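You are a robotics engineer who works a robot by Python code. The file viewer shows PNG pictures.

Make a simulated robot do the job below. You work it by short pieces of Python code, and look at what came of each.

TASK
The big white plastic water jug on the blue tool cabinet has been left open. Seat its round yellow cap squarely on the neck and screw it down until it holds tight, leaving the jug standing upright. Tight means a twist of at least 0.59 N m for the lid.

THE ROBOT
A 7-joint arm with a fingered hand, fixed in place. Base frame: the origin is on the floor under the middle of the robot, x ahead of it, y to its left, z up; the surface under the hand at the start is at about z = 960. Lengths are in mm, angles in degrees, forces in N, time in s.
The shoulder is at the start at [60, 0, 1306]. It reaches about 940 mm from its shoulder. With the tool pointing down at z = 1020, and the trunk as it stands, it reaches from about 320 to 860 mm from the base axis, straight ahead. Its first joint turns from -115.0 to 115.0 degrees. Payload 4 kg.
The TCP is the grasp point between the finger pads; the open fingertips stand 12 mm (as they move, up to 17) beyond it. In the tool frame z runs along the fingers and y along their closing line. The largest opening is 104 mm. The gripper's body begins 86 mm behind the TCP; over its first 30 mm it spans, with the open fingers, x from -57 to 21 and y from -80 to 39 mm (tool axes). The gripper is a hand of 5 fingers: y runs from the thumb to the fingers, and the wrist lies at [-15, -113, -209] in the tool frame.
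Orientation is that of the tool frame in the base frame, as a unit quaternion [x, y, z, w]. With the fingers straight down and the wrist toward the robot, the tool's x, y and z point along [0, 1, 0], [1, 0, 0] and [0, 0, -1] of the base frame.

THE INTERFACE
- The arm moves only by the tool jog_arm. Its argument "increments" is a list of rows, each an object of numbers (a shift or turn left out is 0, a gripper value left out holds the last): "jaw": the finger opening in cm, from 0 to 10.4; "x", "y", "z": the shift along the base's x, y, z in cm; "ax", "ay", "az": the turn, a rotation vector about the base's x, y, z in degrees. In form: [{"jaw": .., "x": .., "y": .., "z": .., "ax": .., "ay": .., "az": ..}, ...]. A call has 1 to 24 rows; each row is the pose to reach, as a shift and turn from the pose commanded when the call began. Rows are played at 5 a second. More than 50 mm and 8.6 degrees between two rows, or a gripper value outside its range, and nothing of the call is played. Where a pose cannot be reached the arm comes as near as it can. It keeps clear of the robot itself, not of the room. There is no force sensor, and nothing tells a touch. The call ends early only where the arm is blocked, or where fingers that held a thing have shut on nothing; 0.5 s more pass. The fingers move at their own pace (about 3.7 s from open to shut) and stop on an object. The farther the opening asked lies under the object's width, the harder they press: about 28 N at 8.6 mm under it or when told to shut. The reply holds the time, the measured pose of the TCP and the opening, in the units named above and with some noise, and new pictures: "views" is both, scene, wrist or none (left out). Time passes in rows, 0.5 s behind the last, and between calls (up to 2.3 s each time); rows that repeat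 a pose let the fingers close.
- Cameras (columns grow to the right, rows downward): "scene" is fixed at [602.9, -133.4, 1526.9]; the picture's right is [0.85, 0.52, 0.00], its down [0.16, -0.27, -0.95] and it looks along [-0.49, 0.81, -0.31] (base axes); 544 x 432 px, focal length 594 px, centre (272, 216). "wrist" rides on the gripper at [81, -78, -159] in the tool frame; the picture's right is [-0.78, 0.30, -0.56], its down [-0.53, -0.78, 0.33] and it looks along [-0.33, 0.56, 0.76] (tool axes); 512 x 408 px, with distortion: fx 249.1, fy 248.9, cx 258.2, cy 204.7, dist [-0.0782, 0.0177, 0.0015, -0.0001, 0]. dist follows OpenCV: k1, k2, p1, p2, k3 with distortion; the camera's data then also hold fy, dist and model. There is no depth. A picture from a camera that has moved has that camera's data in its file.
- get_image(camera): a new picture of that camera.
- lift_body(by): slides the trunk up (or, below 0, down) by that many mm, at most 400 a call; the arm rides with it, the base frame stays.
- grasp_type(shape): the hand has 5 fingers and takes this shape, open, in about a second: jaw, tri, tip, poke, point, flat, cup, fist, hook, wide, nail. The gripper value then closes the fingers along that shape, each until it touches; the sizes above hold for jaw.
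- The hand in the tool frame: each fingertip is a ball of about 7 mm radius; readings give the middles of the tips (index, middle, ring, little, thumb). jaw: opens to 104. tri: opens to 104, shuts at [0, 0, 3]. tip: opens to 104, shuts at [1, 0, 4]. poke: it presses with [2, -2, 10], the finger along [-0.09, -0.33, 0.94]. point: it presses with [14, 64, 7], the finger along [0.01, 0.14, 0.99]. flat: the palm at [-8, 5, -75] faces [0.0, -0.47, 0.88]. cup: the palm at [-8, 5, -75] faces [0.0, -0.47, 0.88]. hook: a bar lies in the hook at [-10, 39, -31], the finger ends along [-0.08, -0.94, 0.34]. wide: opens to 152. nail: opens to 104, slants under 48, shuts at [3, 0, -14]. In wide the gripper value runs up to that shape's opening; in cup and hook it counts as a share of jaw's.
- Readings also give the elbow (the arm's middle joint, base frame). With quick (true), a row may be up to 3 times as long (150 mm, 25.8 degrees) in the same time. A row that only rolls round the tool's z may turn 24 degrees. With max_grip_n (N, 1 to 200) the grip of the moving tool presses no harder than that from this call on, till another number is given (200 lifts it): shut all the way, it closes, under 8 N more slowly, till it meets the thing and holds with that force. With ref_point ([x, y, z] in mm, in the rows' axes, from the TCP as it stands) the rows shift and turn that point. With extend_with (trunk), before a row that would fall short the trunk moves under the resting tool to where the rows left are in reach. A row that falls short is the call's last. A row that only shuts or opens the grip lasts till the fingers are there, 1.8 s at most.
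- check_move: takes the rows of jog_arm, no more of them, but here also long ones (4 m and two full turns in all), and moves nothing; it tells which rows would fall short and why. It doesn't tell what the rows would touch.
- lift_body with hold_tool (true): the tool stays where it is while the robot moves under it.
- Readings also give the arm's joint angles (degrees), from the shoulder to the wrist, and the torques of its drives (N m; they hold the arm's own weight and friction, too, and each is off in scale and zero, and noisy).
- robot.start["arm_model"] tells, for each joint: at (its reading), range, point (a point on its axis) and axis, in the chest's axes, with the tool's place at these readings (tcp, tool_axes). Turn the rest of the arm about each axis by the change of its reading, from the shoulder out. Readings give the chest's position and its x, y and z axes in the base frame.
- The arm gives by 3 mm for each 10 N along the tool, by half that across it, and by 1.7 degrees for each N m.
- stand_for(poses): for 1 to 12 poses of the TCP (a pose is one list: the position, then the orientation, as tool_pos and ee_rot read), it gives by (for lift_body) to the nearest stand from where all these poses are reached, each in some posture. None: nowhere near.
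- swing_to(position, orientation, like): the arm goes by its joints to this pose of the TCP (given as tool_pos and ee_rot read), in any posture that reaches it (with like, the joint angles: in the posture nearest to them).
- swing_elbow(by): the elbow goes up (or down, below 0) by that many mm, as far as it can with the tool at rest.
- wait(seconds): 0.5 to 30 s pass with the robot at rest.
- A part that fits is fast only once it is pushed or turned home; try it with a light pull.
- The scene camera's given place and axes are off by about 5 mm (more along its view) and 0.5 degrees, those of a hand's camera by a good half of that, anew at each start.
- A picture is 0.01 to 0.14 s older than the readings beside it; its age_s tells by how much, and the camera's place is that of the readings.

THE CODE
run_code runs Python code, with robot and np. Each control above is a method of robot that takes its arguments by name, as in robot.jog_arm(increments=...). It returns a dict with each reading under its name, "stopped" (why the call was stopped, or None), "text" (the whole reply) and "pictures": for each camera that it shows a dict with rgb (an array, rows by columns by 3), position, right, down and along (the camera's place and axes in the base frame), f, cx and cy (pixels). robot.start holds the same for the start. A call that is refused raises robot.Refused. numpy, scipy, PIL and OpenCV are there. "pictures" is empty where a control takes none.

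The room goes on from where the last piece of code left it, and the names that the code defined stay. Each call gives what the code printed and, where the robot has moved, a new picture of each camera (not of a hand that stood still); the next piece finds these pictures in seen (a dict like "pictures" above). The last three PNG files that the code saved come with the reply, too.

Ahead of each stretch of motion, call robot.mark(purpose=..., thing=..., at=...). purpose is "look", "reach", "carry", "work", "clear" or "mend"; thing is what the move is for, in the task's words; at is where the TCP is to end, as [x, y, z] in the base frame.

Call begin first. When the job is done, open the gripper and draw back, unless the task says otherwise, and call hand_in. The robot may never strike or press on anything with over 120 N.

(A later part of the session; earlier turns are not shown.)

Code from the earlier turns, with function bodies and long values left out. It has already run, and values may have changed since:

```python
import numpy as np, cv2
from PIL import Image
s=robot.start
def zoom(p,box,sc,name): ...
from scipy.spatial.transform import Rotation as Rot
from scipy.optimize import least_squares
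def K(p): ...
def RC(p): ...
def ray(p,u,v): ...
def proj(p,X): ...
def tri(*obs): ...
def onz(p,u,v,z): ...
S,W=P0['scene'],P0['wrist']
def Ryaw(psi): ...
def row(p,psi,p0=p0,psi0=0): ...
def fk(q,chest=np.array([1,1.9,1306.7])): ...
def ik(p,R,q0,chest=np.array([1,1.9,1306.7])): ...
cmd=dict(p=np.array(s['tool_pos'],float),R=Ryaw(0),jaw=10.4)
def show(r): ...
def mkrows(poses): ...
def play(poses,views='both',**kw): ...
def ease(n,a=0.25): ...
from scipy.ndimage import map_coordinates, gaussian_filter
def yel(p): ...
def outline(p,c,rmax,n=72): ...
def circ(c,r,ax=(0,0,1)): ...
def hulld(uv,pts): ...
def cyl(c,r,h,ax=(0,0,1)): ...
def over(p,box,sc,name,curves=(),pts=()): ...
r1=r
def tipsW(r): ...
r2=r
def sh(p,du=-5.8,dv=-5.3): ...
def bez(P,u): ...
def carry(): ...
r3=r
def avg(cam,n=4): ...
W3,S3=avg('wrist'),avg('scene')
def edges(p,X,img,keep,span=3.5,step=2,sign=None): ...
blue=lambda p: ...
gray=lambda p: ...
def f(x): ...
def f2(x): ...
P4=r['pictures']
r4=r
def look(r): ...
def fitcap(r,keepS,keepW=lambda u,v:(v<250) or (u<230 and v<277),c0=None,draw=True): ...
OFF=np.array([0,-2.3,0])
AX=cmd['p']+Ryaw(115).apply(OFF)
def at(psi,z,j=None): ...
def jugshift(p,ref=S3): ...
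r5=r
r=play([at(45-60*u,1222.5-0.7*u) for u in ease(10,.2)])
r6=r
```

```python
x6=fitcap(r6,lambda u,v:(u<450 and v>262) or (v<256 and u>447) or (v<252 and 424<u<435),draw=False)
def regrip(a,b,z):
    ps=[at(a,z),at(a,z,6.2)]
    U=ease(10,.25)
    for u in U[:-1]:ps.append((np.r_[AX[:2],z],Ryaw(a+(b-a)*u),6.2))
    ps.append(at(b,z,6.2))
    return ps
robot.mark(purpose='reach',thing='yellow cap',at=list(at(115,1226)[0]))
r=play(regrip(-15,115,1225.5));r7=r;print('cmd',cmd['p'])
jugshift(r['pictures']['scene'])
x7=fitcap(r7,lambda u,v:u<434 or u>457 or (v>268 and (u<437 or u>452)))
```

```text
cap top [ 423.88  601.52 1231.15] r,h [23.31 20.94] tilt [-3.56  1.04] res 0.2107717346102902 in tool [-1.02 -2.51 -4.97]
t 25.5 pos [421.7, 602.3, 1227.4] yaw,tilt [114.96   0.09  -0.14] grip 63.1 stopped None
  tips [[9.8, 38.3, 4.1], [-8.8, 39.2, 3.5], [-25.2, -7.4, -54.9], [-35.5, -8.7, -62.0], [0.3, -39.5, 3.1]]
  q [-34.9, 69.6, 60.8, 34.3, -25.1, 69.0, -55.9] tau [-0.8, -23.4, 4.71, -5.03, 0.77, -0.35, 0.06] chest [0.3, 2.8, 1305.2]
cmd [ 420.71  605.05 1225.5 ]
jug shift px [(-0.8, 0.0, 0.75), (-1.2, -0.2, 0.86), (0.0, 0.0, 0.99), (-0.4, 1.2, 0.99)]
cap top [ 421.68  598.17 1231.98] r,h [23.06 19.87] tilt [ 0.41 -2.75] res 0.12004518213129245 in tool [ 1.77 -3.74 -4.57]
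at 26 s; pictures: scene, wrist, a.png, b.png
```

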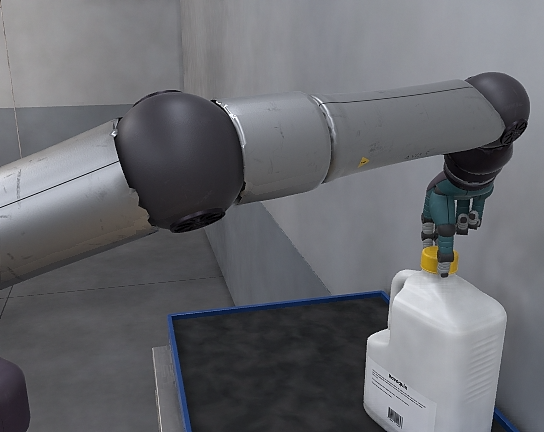

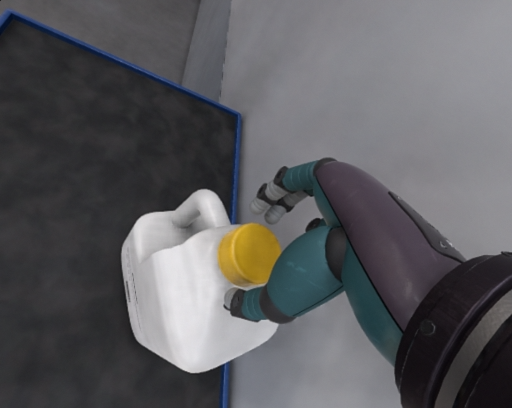

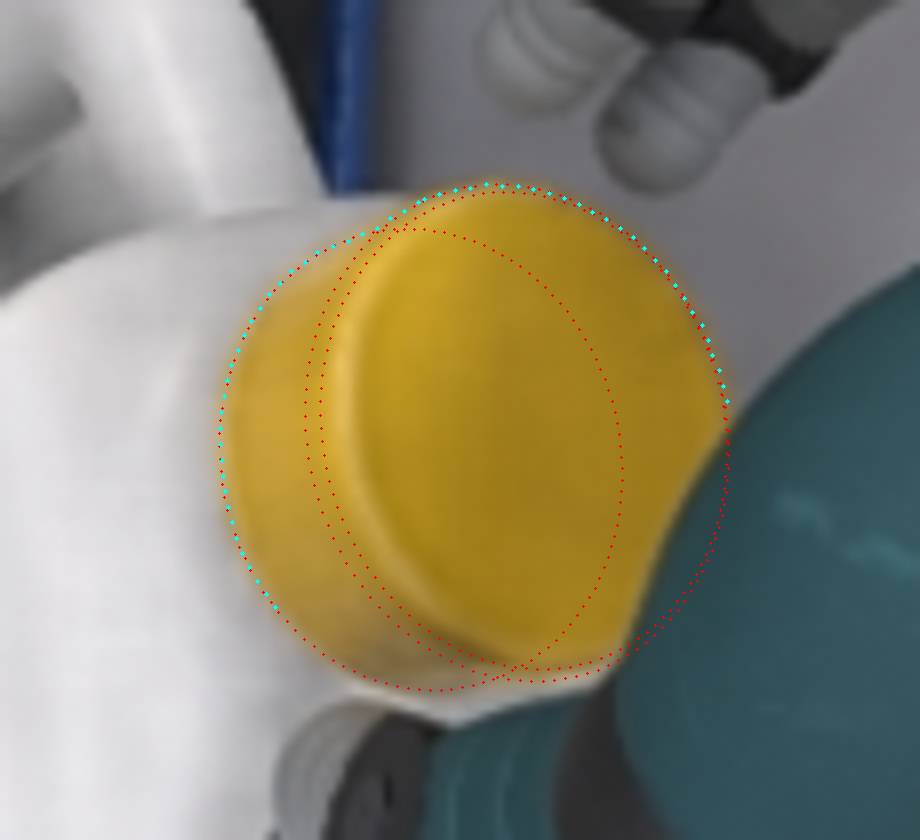

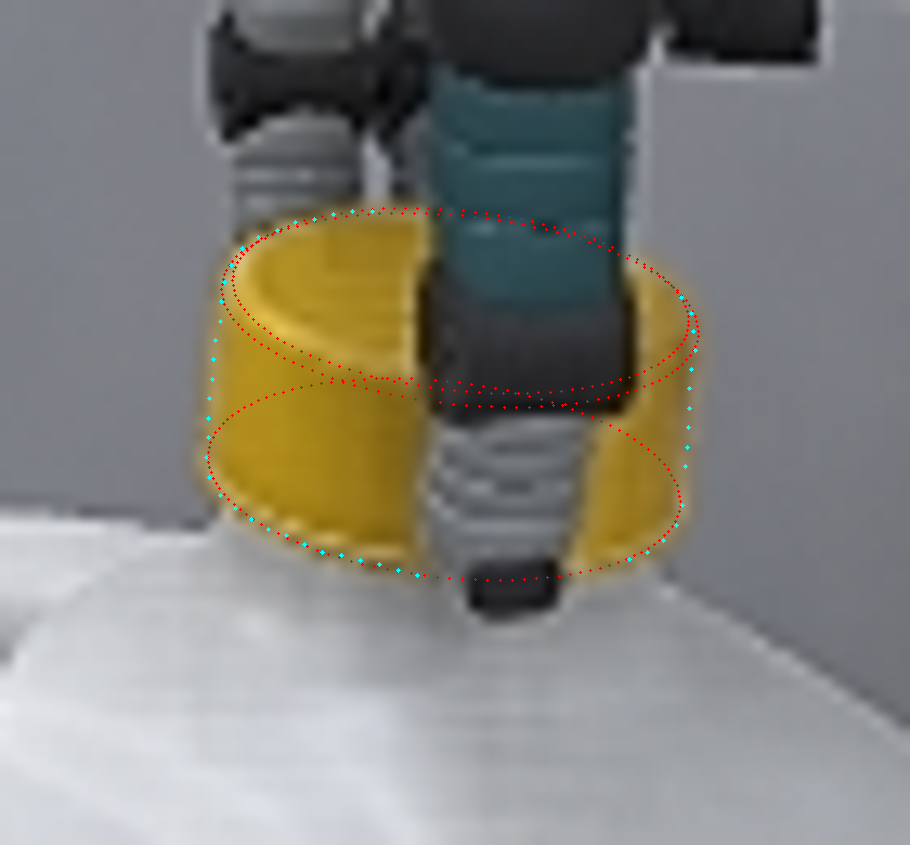

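```python
AX=AX+[-0.8,-0.3,0]
robot.mark(purpose='work',thing='yellow cap',at=list(at(20,1224)[0]))
ps=[at(115,1224.2),at(115,1224.2,0.0),at(115,1221.0,0.0)]+[at(115-95*u,1220.6-1.2*u) for u in ease(14,.18)]
r=play(ps);r8=r;print('cmd',cmd['p'])
jugshift(r['pictures']['scene']);look(r)
```

```text
t 30.6 pos [425.3, 603.5, 1223.4] yaw,tilt [20.2  -0.05  0.67] grip 33.1 stopped None
  tips [[9.0, 23.1, 4.5], [-8.8, 24.7, 3.5], [-25.2, -3.6, -65.4], [-37.2, -5.3, -71.0], [-0.3, -30.2, 2.9]]
  q [-60.4, 49.9, 8.0, 56.7, -40.7, 51.4, 63.9] tau [-0.66, -17.93, 0.03, -5.09, -0.09, 0.76, -0.02] chest [0.7, 3.2, 1306.2]
cmd [ 423.04  603.45 1219.4 ]
jug shift px [(-0.8, 0.0, 0.75), (-1.2, -0.2, 0.86), (0.0, 0.0, 0.99), (-0.6, 1.0, 0.98)]
at 31 s; pictures: scene, wrist, a.png, b.png
```

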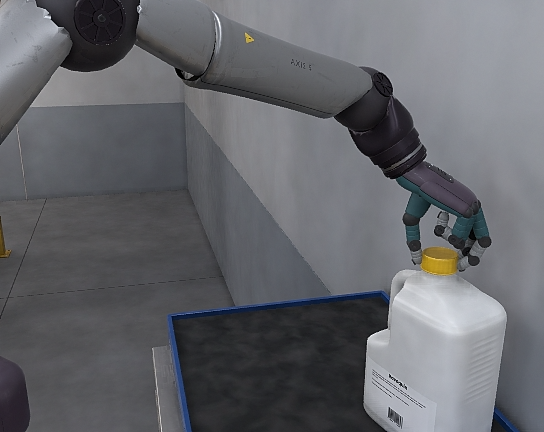

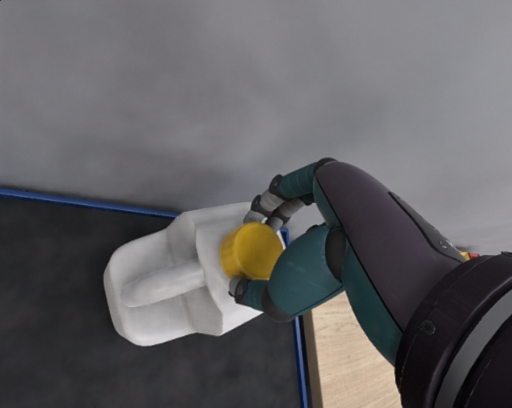

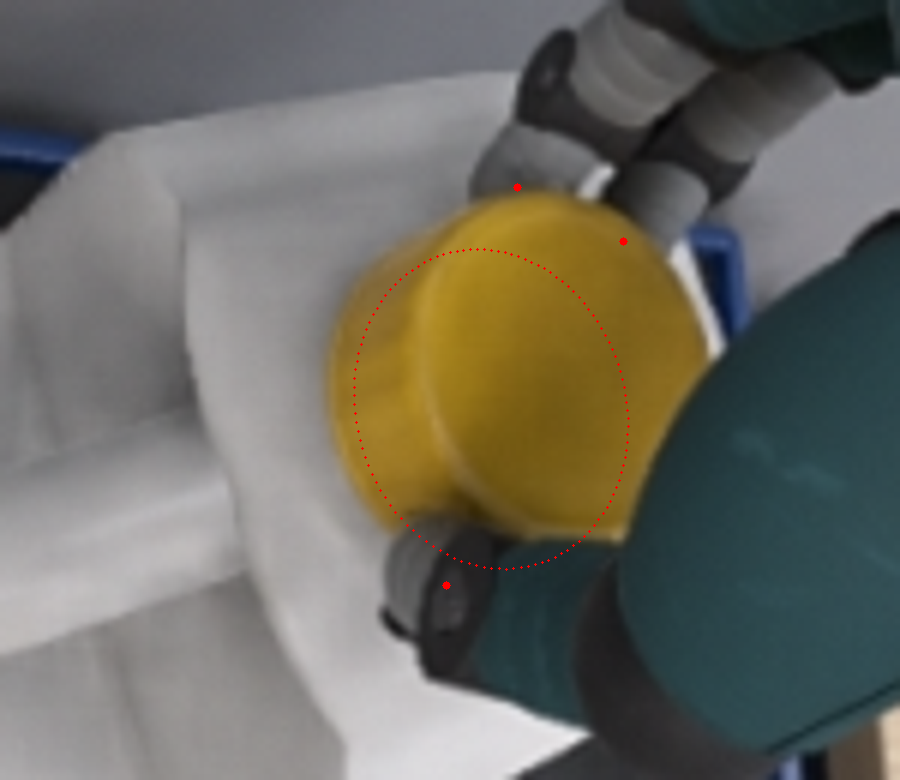

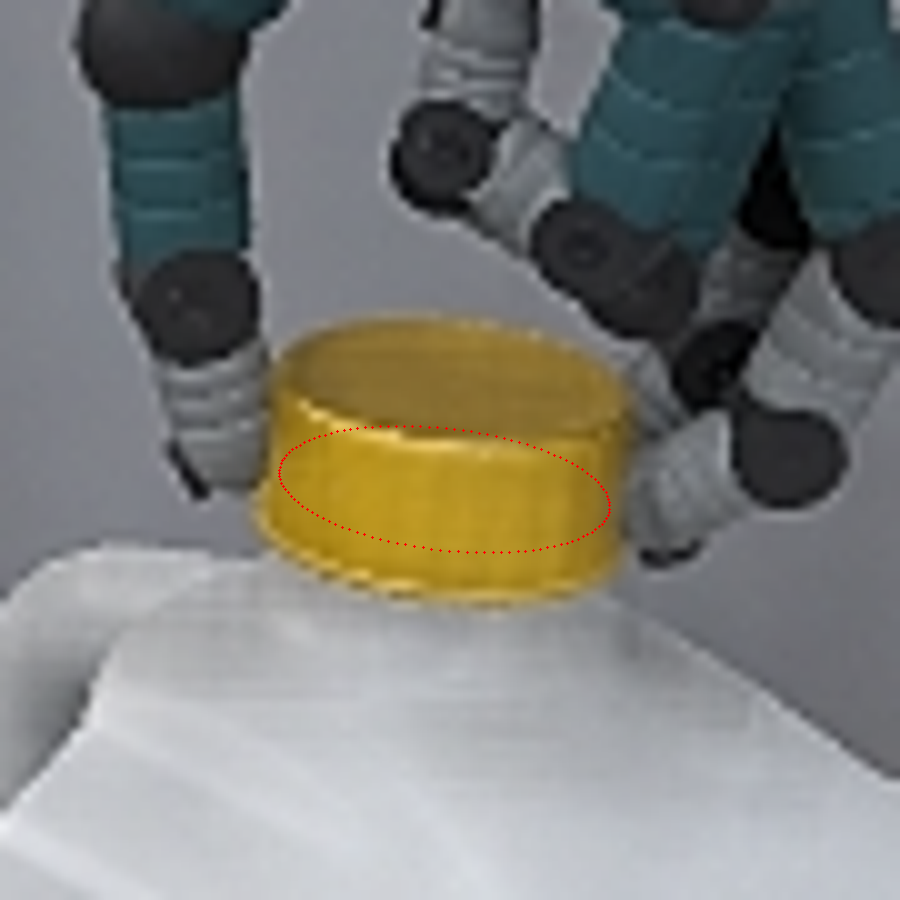

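```python
def lag(r):return (Rot.from_quat(r['ee_rot'])*cmd['R'].inv()).as_rotvec(degrees=True)[2]
robot.mark(purpose='work',thing='yellow cap',at=list(at(-15,1223)[0]))
r=play([at(20-35*u,1219.4-0.4*u) for u in ease(6,.2)]);r9=r;print('cmd',cmd['p'],'lag',lag(r))
jugshift(r['pictures']['scene']);look(r)
if lag(r)<0.35:
    robot.mark(purpose='reach',thing='yellow cap',at=list(at(115,1224)[0]))
    r=play(regrip(-15,115,1223.2));r10=r;print('cmd',cmd['p'])
    jugshift(r['pictures']['scene'])
    x10=fitcap(r10,lambda u,v:u<434 or u>457 or (v>268 and (u<437 or u>452)))
```

```text
t 32.4 pos [424.1, 600.2, 1223.2] yaw,tilt [-14.38  -0.34   0.12] grip 33.0 stopped None
  tips [[9.0, 23.1, 4.5], [-8.1, 25.8, 4.1], [-25.2, -3.6, -65.4], [-37.2, -5.3, -71.0], [-3.4, -28.7, 2.7]]
  q [-67.9, 62.1, -0.2, 33.9, -37.2, 80.1, 87.6] tau [-0.99, -19.97, 0.09, -5.62, 0.19, 0.94, 0.12] chest [0.9, 3.2, 1306.2]
cmd [ 423.1   602.07 1219.  ] lag 0.6193021710340353
jug shift px [(-4.2, -0.8, 0.64), (-4.4, -0.6, 0.81), (-0.4, -0.2, 0.98), (-2.4, 2.6, 0.98)]
at 32 s; pictures: scene, wrist, a.png, b.png
```

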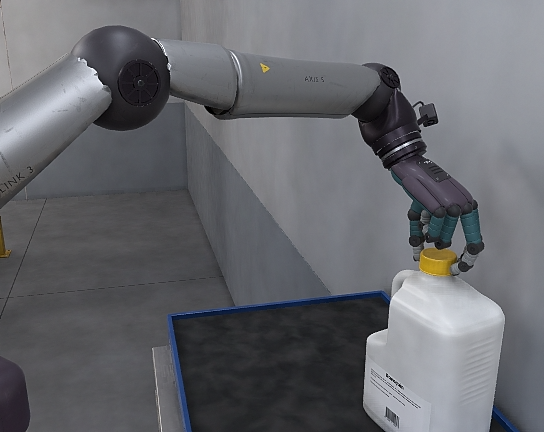

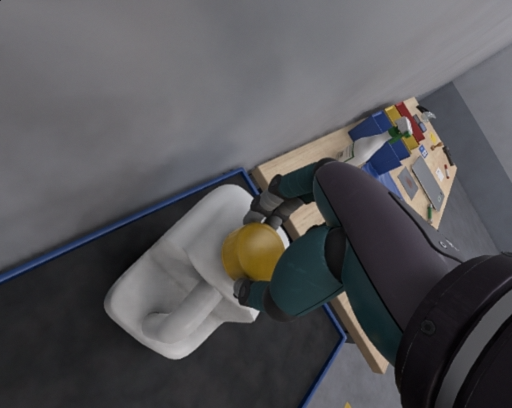

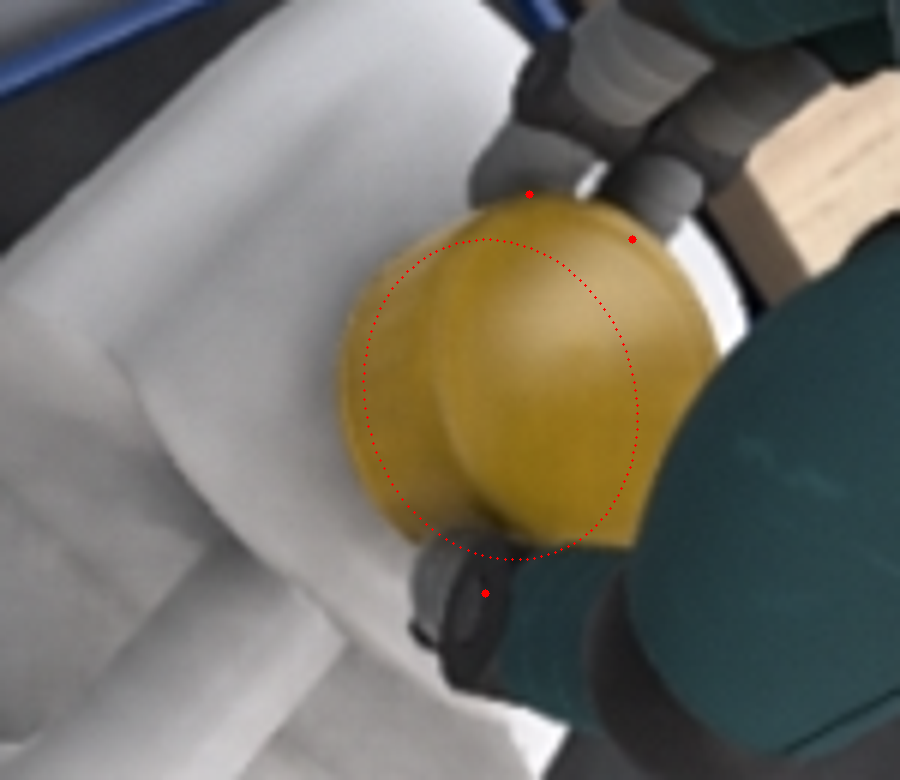

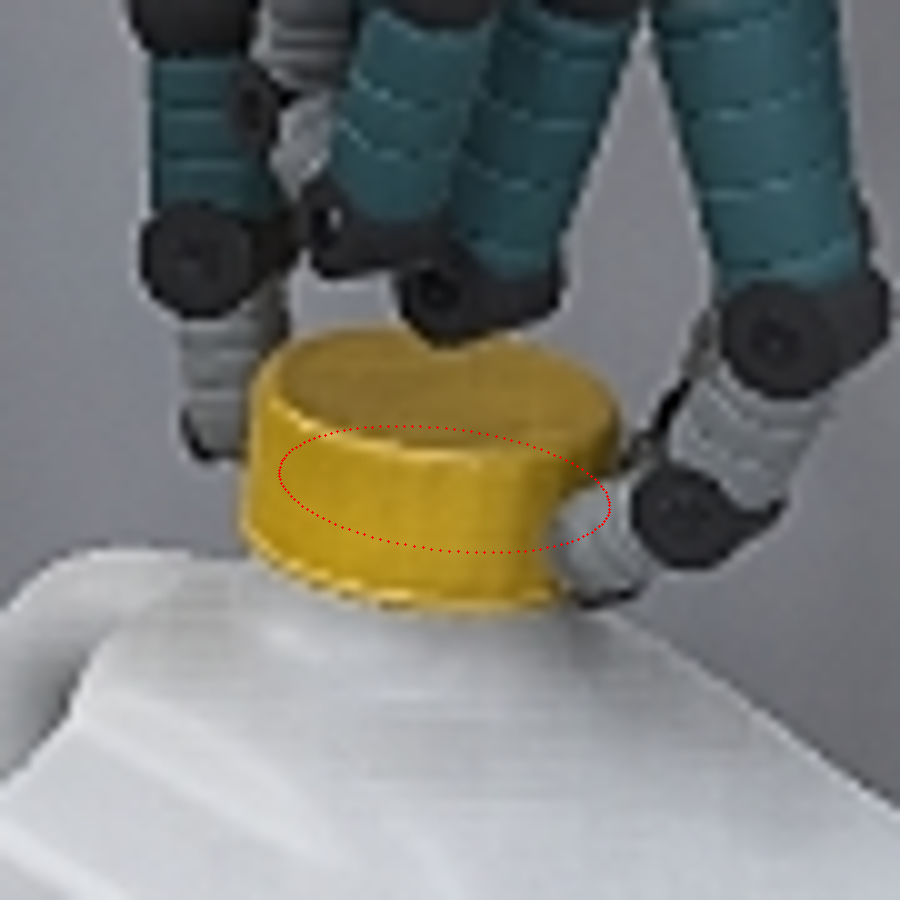

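```python
g=robot.get_image(camera='scene');print({k:v for k,v in g.items() if k!='pictures'})
g=robot.get_image(camera='wrist');print({k:v for k,v in g.items() if k!='pictures'});print({k:v for k,v in g['pictures']['wrist'].items() if k!='rgb'})
print({k:v for k,v in r9['pictures']['wrist'].items() if k!='rgb'})
def Jac(r):
    P,Q,pts,axs=fk(np.array(r['joint angles']))
    return np.c_[np.cross(axs,(P-pts)/1000),axs]
def dw(r,rb):
    Wt=1/np.array([.5,.7,.4,.4,.08,.08,.04])
    J=Jac(r);d=np.array(r['joint torques'])-rb['joint torques']
    return np.linalg.lstsq(J*Wt[:,None],d*Wt,rcond=None)[0]
print('r9-r6',dw(r9,r6));print('r4-r7',dw(r4,r7))
print(Jac(r9))
Rc=Rot.from_matrix(Ryaw(0).as_matrix().T@RC(W))
for r_,a in [(s,0),(r1,30),(r2,30),(r3,115),(r4,115),(r5,45),(r6,-15),(r7,115),(r8,20),(r9,-15)]:
    print(a,r_['ee_rot'],(Rot.from_matrix(RC(r_['pictures']['wrist']))*Rc.inv()*Ryaw(a).inv()).as_rotvec(degrees=True),(Rot.from_quat(r_['ee_rot'])*Ryaw(a).inv()).as_rotvec(degrees=True))
S9=avg('scene');W9=avg('wrist')
im=np.concatenate([S3['rgb'][235:432,350:520],S9['rgb'][235:432,350:520]],1);Image.fromarray(im).resize((1360,788),Image.BICUBIC).save('a.png')
```

```text
{'stopped': None, 'text': 'taken', 'taken': ''}
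{'stopped': None, 'text': 'taken', 'taken': ''}
{'position': array([ 367.8,  697.4, 1381.5]), 'right': array([ 0.09, -0.83,  0.55]), 'down': array([-0.88, -0.32, -0.34]), 'along': array([ 0.46, -0.46, -0.76]), 'f': 249.1, 'cx': 258.2, 'cy': 204.7, 'fy': 248.9, 'dist': array([-0.08,  0.02,  0.  , -0.  ,  0.  ]), 'model': 'radial', 'age_s': 0.026}
{'position': array([ 367.8,  697.4, 1381.5]), 'right': array([ 0.09, -0.83,  0.55]), 'down': array([-0.88, -0.32, -0.34]), 'along': array([ 0.46, -0.46, -0.76]), 'f': 249.1, 'cx': 258.2, 'cy': 204.7, 'fy': 248.9, 'dist': array([-0.08,  0.02,  0.  , -0.  ,  0.  ]), 'model': 'radial', 'age_s': 0.026}
r9-r6 [ 0.55  3.66  2.47 -0.36  0.42 -0.43]
r4-r7 [-2.11 -0.53 -7.38  0.13 -0.14 -0.18]
[[ 0.6  -0.36 -0.    0.    0.   -1.  ]
 [-0.03 -0.07 -0.69 -0.93  0.38  0.  ]
 [-0.35  0.2  -0.1   0.33  0.82  0.47]
 [-0.09 -0.23 -0.38 -0.93  0.38 -0.  ]
 [-0.19  0.07 -0.11  0.38  0.92 -0.1 ]
 [-0.06 -0.23 -0.02 -0.76  0.24 -0.6 ]
 [ 0.02  0.03  0.01  0.59 -0.14 -0.8 ]]
0 [0.707, 0.707, 0.0, 0.001] [ 0. -0.  0.] [-0.08 -0.08  0.  ]
30 [0.501, 0.866, -0.001, -0.001] [ 0.22  0.15 -0.08] [-0.04  0.16 -0.1 ]
30 [0.501, 0.866, -0.001, -0.001] [ 0.06  0.04 -0.1 ] [-0.04  0.16 -0.1 ]
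115 [-0.217, 0.976, 0.0, -0.002] [0.01 0.35 0.05] [-0.05  0.22  0.07]
115 [-0.217, 0.976, 0.001, -0.001] [ 0.11  0.22 -0.09] [0.09 0.14 0.07]
45 [0.383, 0.924, 0.002, -0.002] [0.38 0.09 0.06] [ 0.3   0.12 -0.03]
-15 [0.793, 0.609, 0.005, -0.002] [ 0.46 -0.3   0.15] [ 0.53 -0.32  0.05]
115 [-0.216, 0.976, -0.001, -0.001] [-0.1   0.1   0.03] [-0.14  0.09 -0.04]
20 [0.572, 0.82, 0.005, -0.003] [ 0.6  -0.25  0.18] [ 0.67 -0.05  0.2 ]
-15 [0.79, 0.613, 0.003, 0.001] [ 0.35 -0.4   0.64] [ 0.12 -0.34  0.62]
at 32 s; pictures: a.png
```

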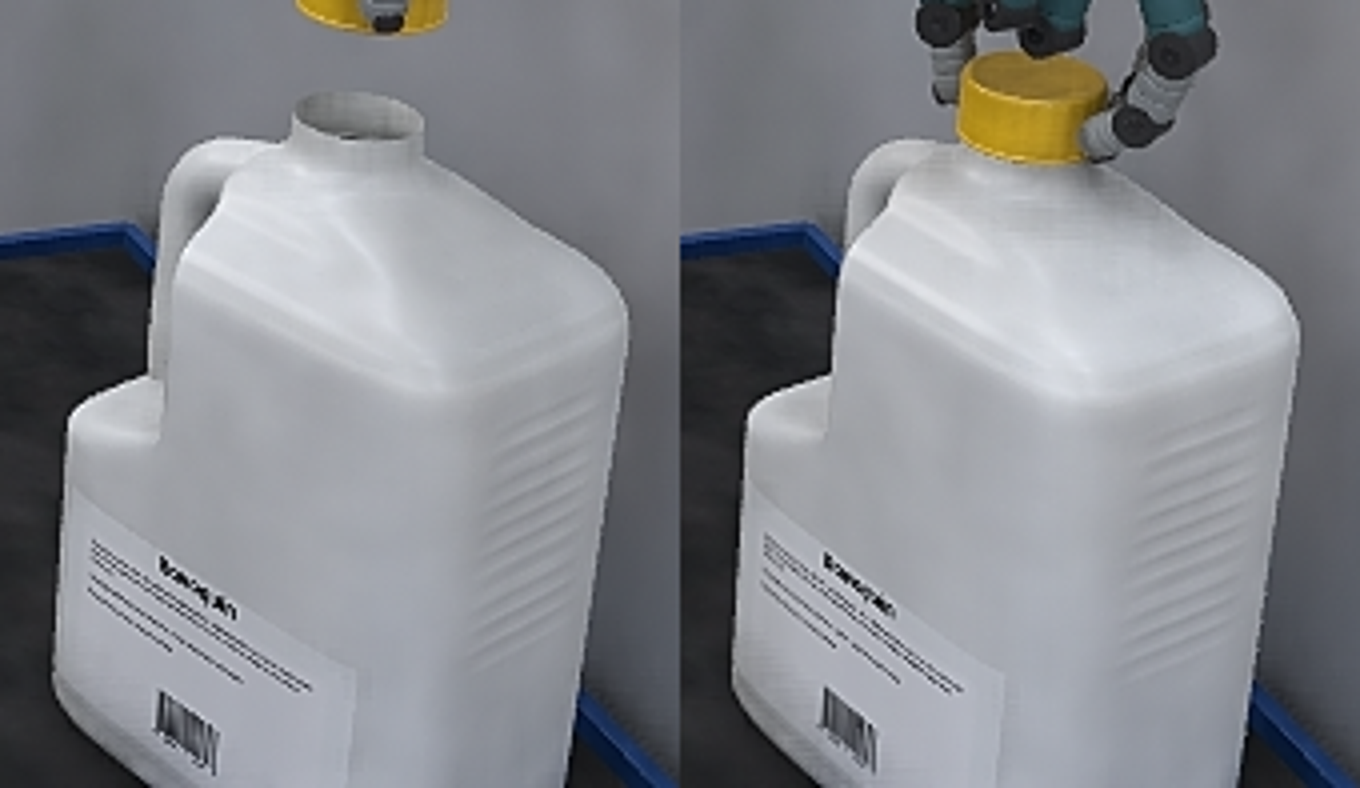

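```python
robot.mark(purpose='work',thing='yellow cap',at=list(at(-22,1221)[0]))
r=play([at(-15,z) for z in (1217,1214.5,1212.5)]);r10=r;print('cmd',cmd['p'],'lag',lag(r),'dw',dw(r,r6))
jugshift(r['pictures']['scene']);look(r)
if r['tool_pos'][2]>1220 and not r['stopped']:
    r=play([at(a,1212.3) for a in (-16.5,-18.5,-20.5,-22)]);r11=r;print('cmd',cmd['p'],'lag',lag(r),'dw',dw(r,r6))
    jugshift(r['pictures']['scene']);look(r)
```

```text
t 33.4 pos [425.8, 599.9, 1221.6] yaw,tilt [-14.38  -0.45   0.35] grip 33.7 stopped None
  tips [[9.0, 23.1, 4.5], [-7.7, 25.1, 2.7], [-25.2, -3.6, -65.4], [-37.2, -5.3, -71.0], [-3.9, -29.7, 2.7]]
  q [-67.8, 62.4, -0.3, 33.5, -37.2, 79.9, 87.6] tau [-1.7, -12.74, 1.26, -1.95, 1.32, 0.64, 0.18] chest [1.5, 2.8, 1307.4]
cmd [ 423.1   602.07 1212.5 ] lag 0.6192990741601472 dw [ 0.19  4.74 -8.6  -0.12  0.08 -0.37]
jug shift px [(-4.2, -0.8, 0.65), (-4.4, -0.6, 0.81), (-0.4, -0.2, 0.98), (-2.4, 2.6, 0.98)]
t 34.7 pos [426.2, 599.6, 1221.4] yaw,tilt [-20.93  -0.34   0.51] grip 33.4 stopped None
  tips [[8.7, 21.8, 3.4], [-7.7, 25.1, 2.7], [-25.2, -3.6, -65.4], [-37.2, -5.3, -71.0], [-1.9, -30.0, 3.5]]
  q [-68.2, 66.6, -1.1, 25.5, -36.2, 87.0, 90.6] tau [-1.59, -14.01, 1.26, -2.42, 1.48, 0.71, 0.36] chest [1.7, 2.8, 1307.3]
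cmd [ 423.02  601.8  1212.3 ] lag 1.0642388447136921 dw [-0.92  2.37 -7.27  0.47  0.09 -0.29]
jug shift px [(-4.2, -0.8, 0.65), (-4.4, -0.6, 0.81), (-0.4, -0.2, 0.98), (-2.4, 2.6, 0.98)]
at 35 s; pictures: scene, wrist, a.png, b.png
```

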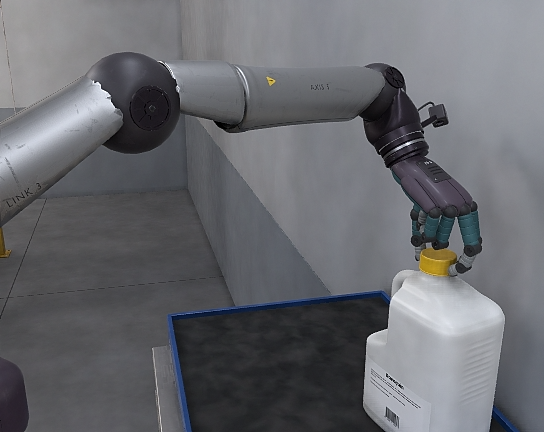

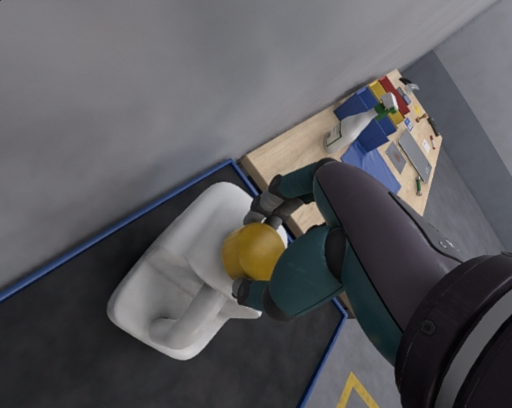

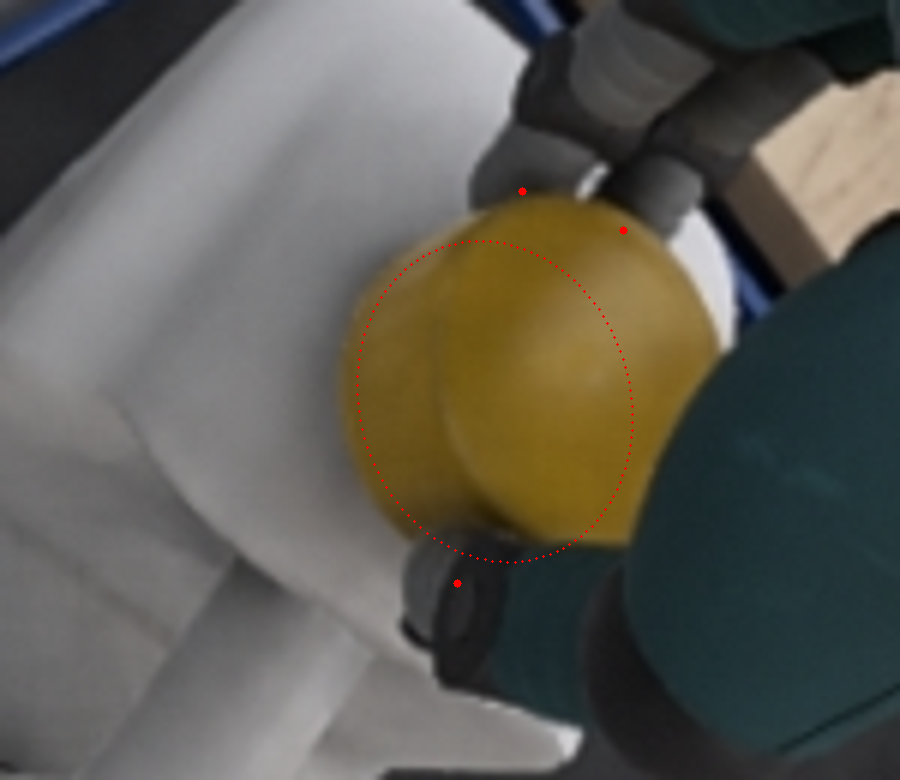

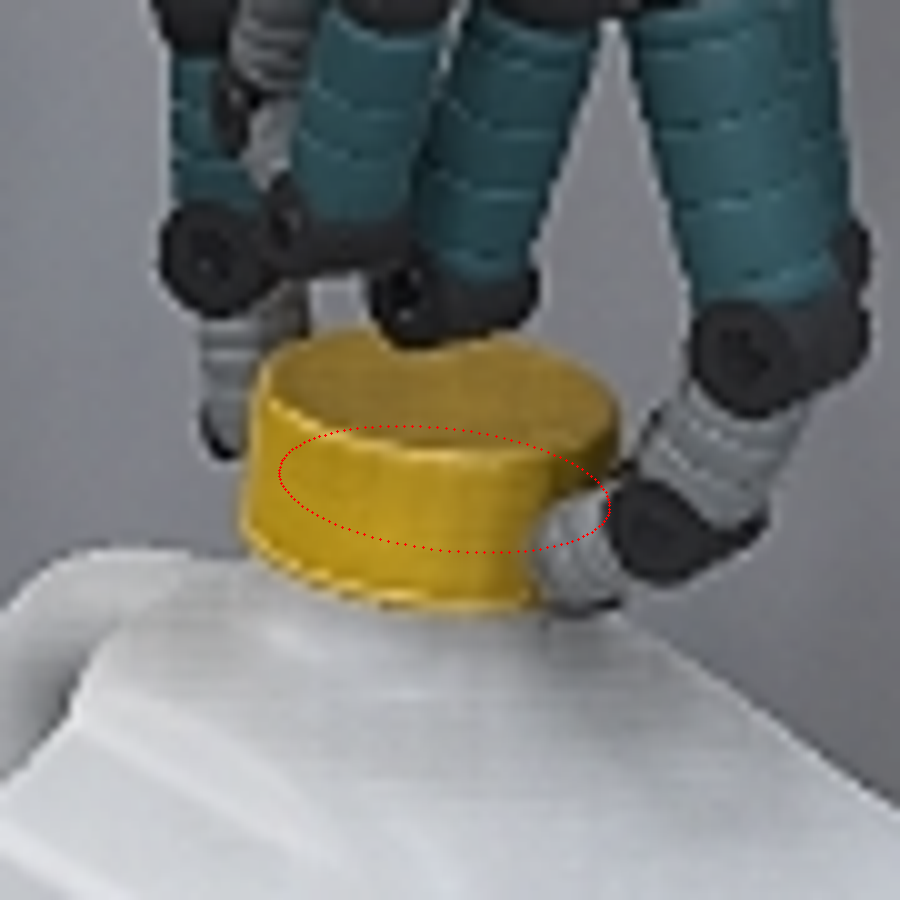

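```python
ps=[at(-22.7,1211.2),at(-24.3,1210.5),at(-26.3,1210.3),at(-28,1210.3)]
t=robot.check_move(increments=mkrows(ps))['text'];print(t)
if t.startswith('every'):
    robot.mark(purpose='work',thing='yellow cap',at=list(at(-28,1221)[0]))
    r=play(ps);r12=r;print('cmd',cmd['p'],'lag',lag(r),'dw',dw(r,r6))
    jugshift(r['pictures']['scene']);look(r)
    for r_,a in [(r10,-15),(r11,-22),(r12,-28)]:
        print(a,(Rot.from_matrix(RC(r_['pictures']['wrist']))*Rc.inv()*Ryaw(a).inv()).as_rotvec(degrees=True))
```

```text
every row is in reach
fingertips at the last pose, as now bent (base frame): [[447.0, 597.0, 1207.0], [442.0, 580.0, 1207.0], [408.0, 579.0, 1277.0], [402.0, 569.0, 1282.0], [396.0, 612.0, 1208.0]]
t 36.0 pos [427.7, 601.3, 1220.2] yaw,tilt [-27.32  -0.59   0.36] grip 33.4 stopped None
  tips [[10.2, 21.4, 3.3], [-7.8, 26.0, 3.9], [-25.2, -3.6, -65.4], [-37.2, -5.3, -71.0], [-5.8, -29.4, 1.9]]
  q [-68.3, 72.9, -1.8, 13.3, -35.6, 95.5, 92.2] tau [-0.94, -13.41, 1.31, -1.11, 1.72, 1.76, -0.03] chest [1.5, 2.4, 1306.1]
cmd [ 422.91  601.59 1210.3 ] lag 0.6744033530393889 dw [-5.21 -9.58 -9.02  2.06 -0.37  0.84]
jug shift px [(-4.2, -0.8, 0.65), (-4.4, -0.6, 0.81), (-0.4, -0.2, 0.98), (-2.4, 2.6, 0.98)]
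-15 [ 0.49 -0.43  0.82]
-22 [ 0.44 -0.43  1.13]
-28 [ 0.26 -0.57  0.79]
at 36 s; pictures: scene, wrist, a.png, b.png
```

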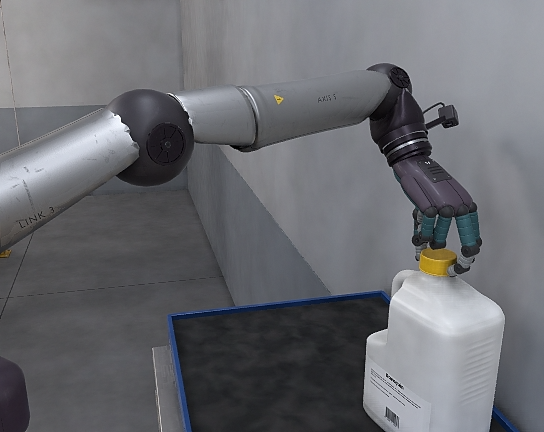

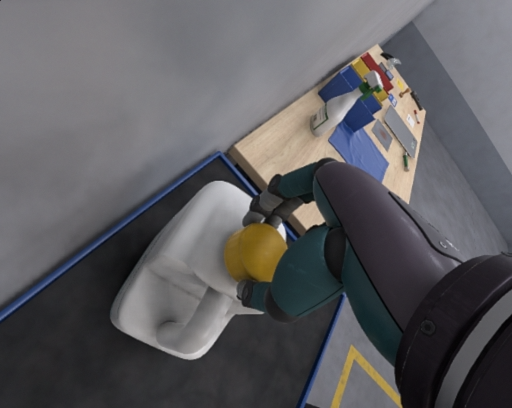

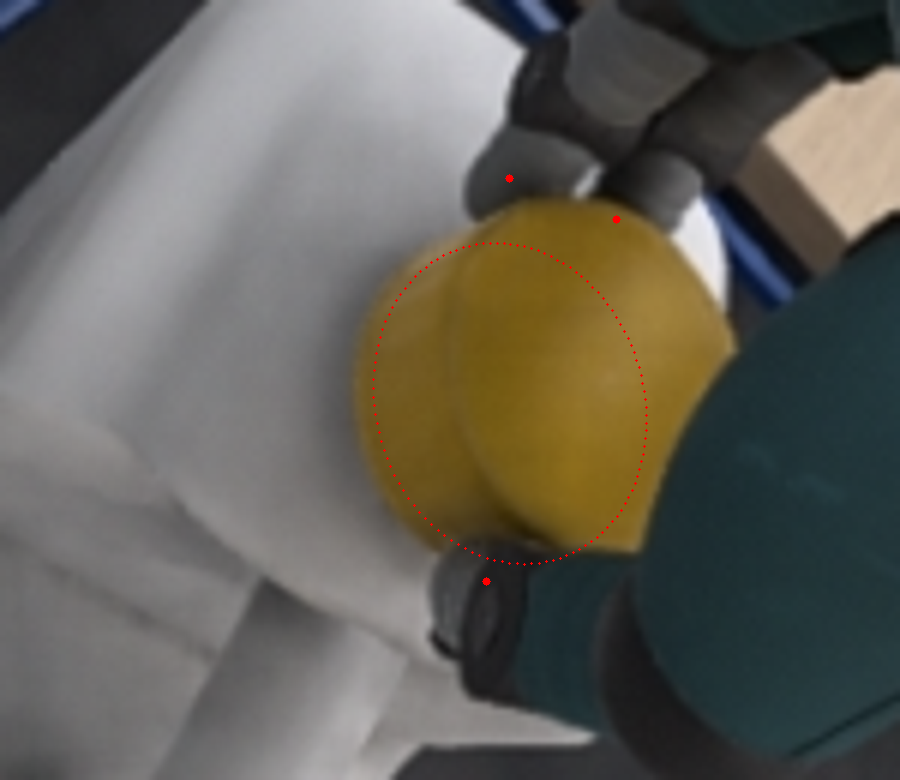

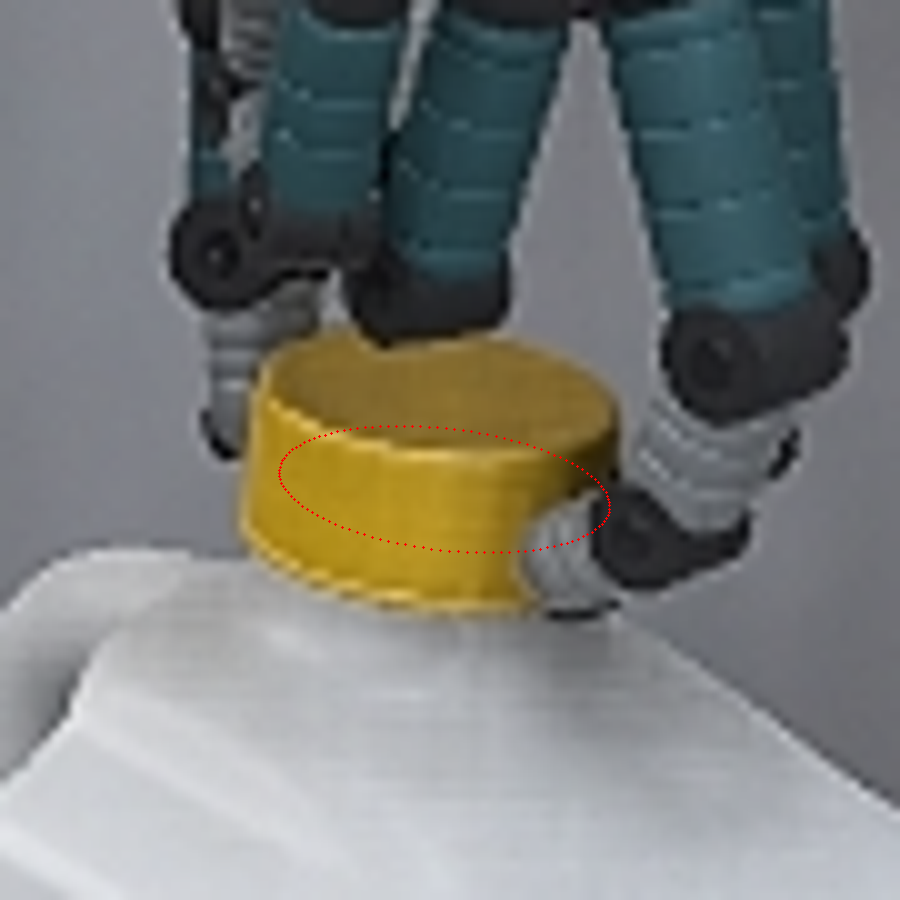

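```python
def strip(rs,cam,box,sc,name,cols=3):
    ims=[np.array(Image.fromarray(r_['pictures'][cam]['rgb']).crop(box).resize(((box[2]-box[0])*sc,(box[3]-box[1])*sc),Image.BICUBIC)) for r_ in rs]
    ims=[(255*(i/255.)**0.7).astype(np.uint8) for i in ims]
    for i in ims:
        i[::10*sc,::4]=255;i[::4,::10*sc]=255
    while len(ims)%cols:ims.append(ims[0]*0)
    Image.fromarray(np.concatenate([np.concatenate(ims[k:k+cols],1) for k in range(0,len(ims),cols)],0)).save(name)
RS=[r6,r8,r9,r10,r11,r12]
strip(RS,'wrist',(205,170,325,325),4,'a.png')
strip(RS,'scene',(402,215,482,285),6,'b.png')
# cap in the hand, and its side unwrapped
rows_=[]
for r_ in [r2,r3,r4,r5]+RS:
    Wp=r_['pictures']['wrist'];R=Rot.from_quat(r_['ee_rot'])
    Wt=dict(Wp);Wt['position']=np.array([81.,-78,-159]);M=Rc.as_matrix();Wt['right'],Wt['down'],Wt['along']=M.T
    x=np.array([0,-3,-6.])
    for it in range(3):
        e=edges(Wt,cyl(x,23.2,20.5,(0,0,-1)),yel(Wp),lambda u,v:(v<246) or (u<232 and v<275),sign=-1)
        x=least_squares(lambda x:hulld(proj(Wt,cyl(x,23.2,20.5,(0,0,-1))),e),x,loss='cauchy',f_scale=.3).x
    print(r_['time_s'],x)
    th=np.radians(np.arange(-70,20,.25));dz=np.arange(3,19,.5)
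    X=np.array([[x[0]+23.2*np.cos(t),x[1]+23.2*np.sin(t),x[2]+d] for d in dz for t in th]);uv=proj(Wt,X)
    a=map_coordinates(gray(Wp),[uv[:,1],uv[:,0]],order=3).reshape(len(dz),len(th));a=a-gaussian_filter(a,(0,30))
    rows_.append(np.clip(128+a*30,0,255));rows_.append(np.zeros((2,len(th))))
im=np.concatenate(rows_).astype(np.uint8);Image.fromarray(im).resize((im.shape[1]*3,im.shape[0]*3)).save('c.png')
```

```text
8.6 [ 0.79 -1.94 -6.89]
14.2 [ 0.97 -1.71 -6.03]
16.4 [ 0.03 -2.1  -6.58]
19.3 [ 0.17 -1.42 -6.43]
21.7 [ 0.93 -2.   -7.63]
30.6 [ 0.04 -1.99 -7.84]
32.4 [-0.98 -2.05 -9.02]
33.4 [-1.19 -2.16 -9.35]
34.7 [-1.21 -2.28 -9.44]
36.0 [ -2.75  -1.82 -10.14]
at 36 s; pictures: a.png, b.png, c.png
```

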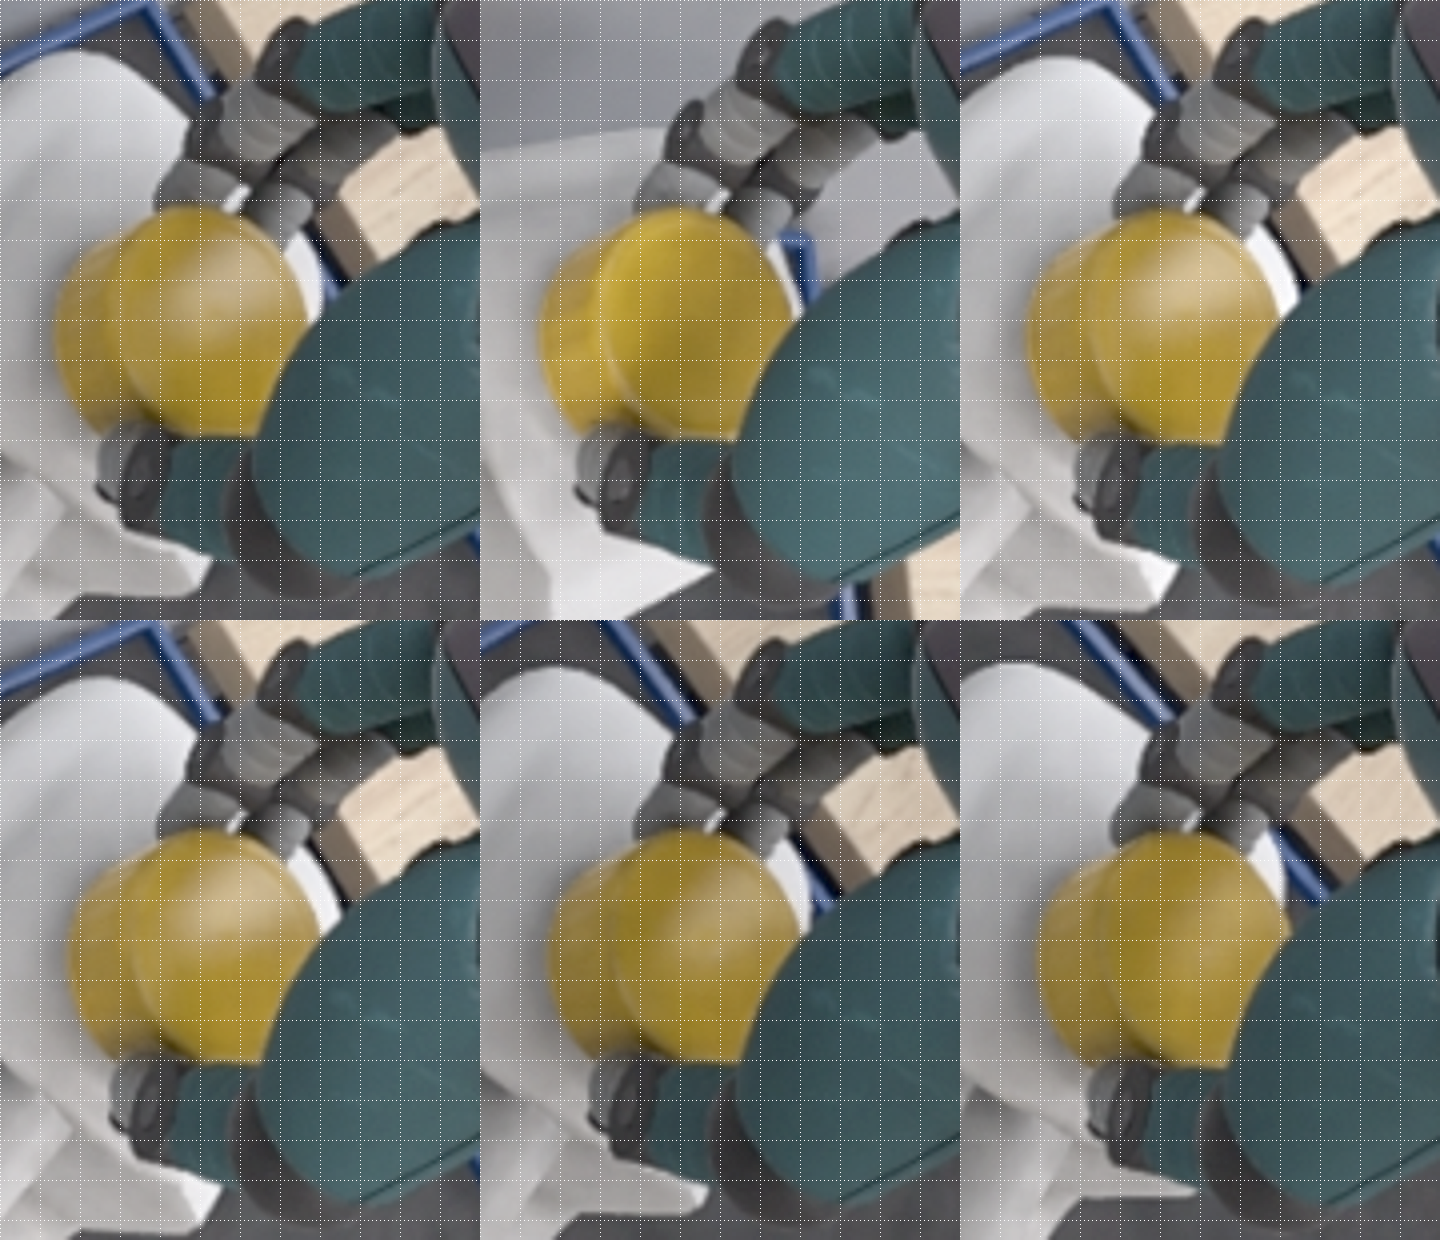

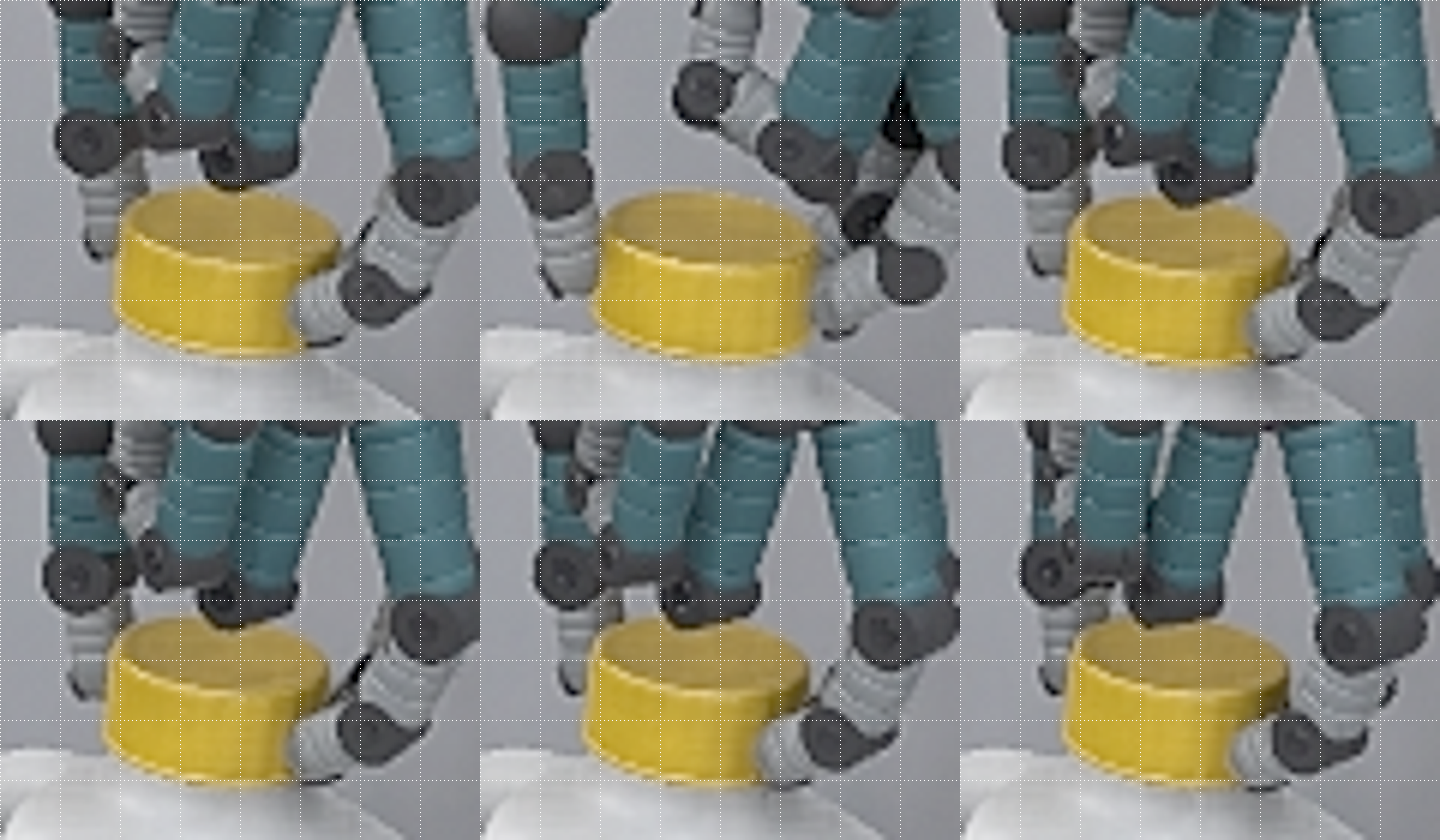

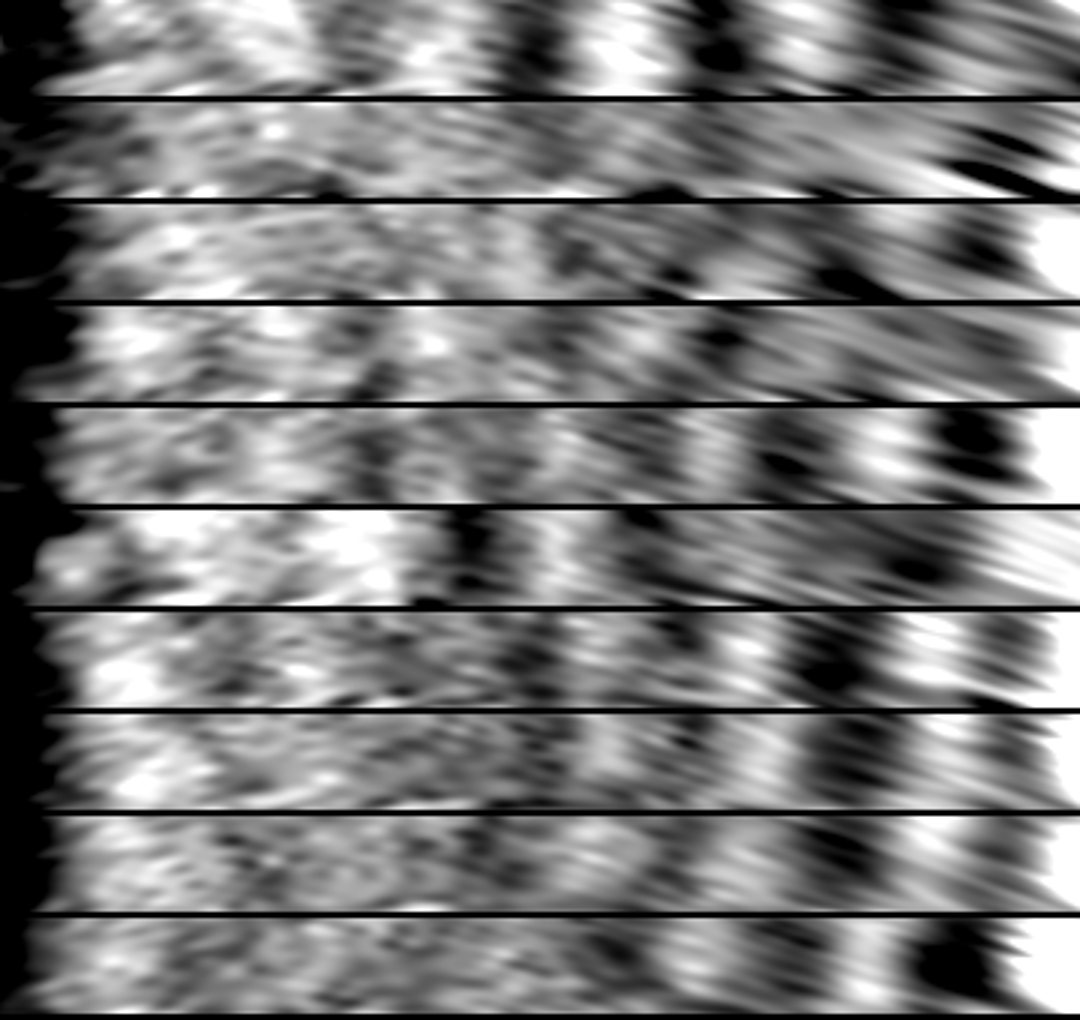

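```python
r=robot.wait(seconds=0.5);show(r);print('lag',lag(r))
```

```text
t 36.5 pos [427.7, 601.2, 1220.1] yaw,tilt [-27.32  -0.49   0.3 ] grip 33.4 stopped None
  tips [[10.2, 21.4, 3.3], [-7.8, 26.0, 3.9], [-25.2, -3.6, -65.4], [-37.2, -5.3, -71.0], [-5.8, -29.4, 1.9]]
  q [-68.3, 73.3, -1.9, 12.5, -35.6, 96.0, 92.1] tau [-1.03, -13.18, 1.34, -0.99, 1.57, 1.78, -0.09] chest [1.4, 2.3, 1306.1]
lag 0.674405826504729
at 36 s; pictures: scene, wrist
```

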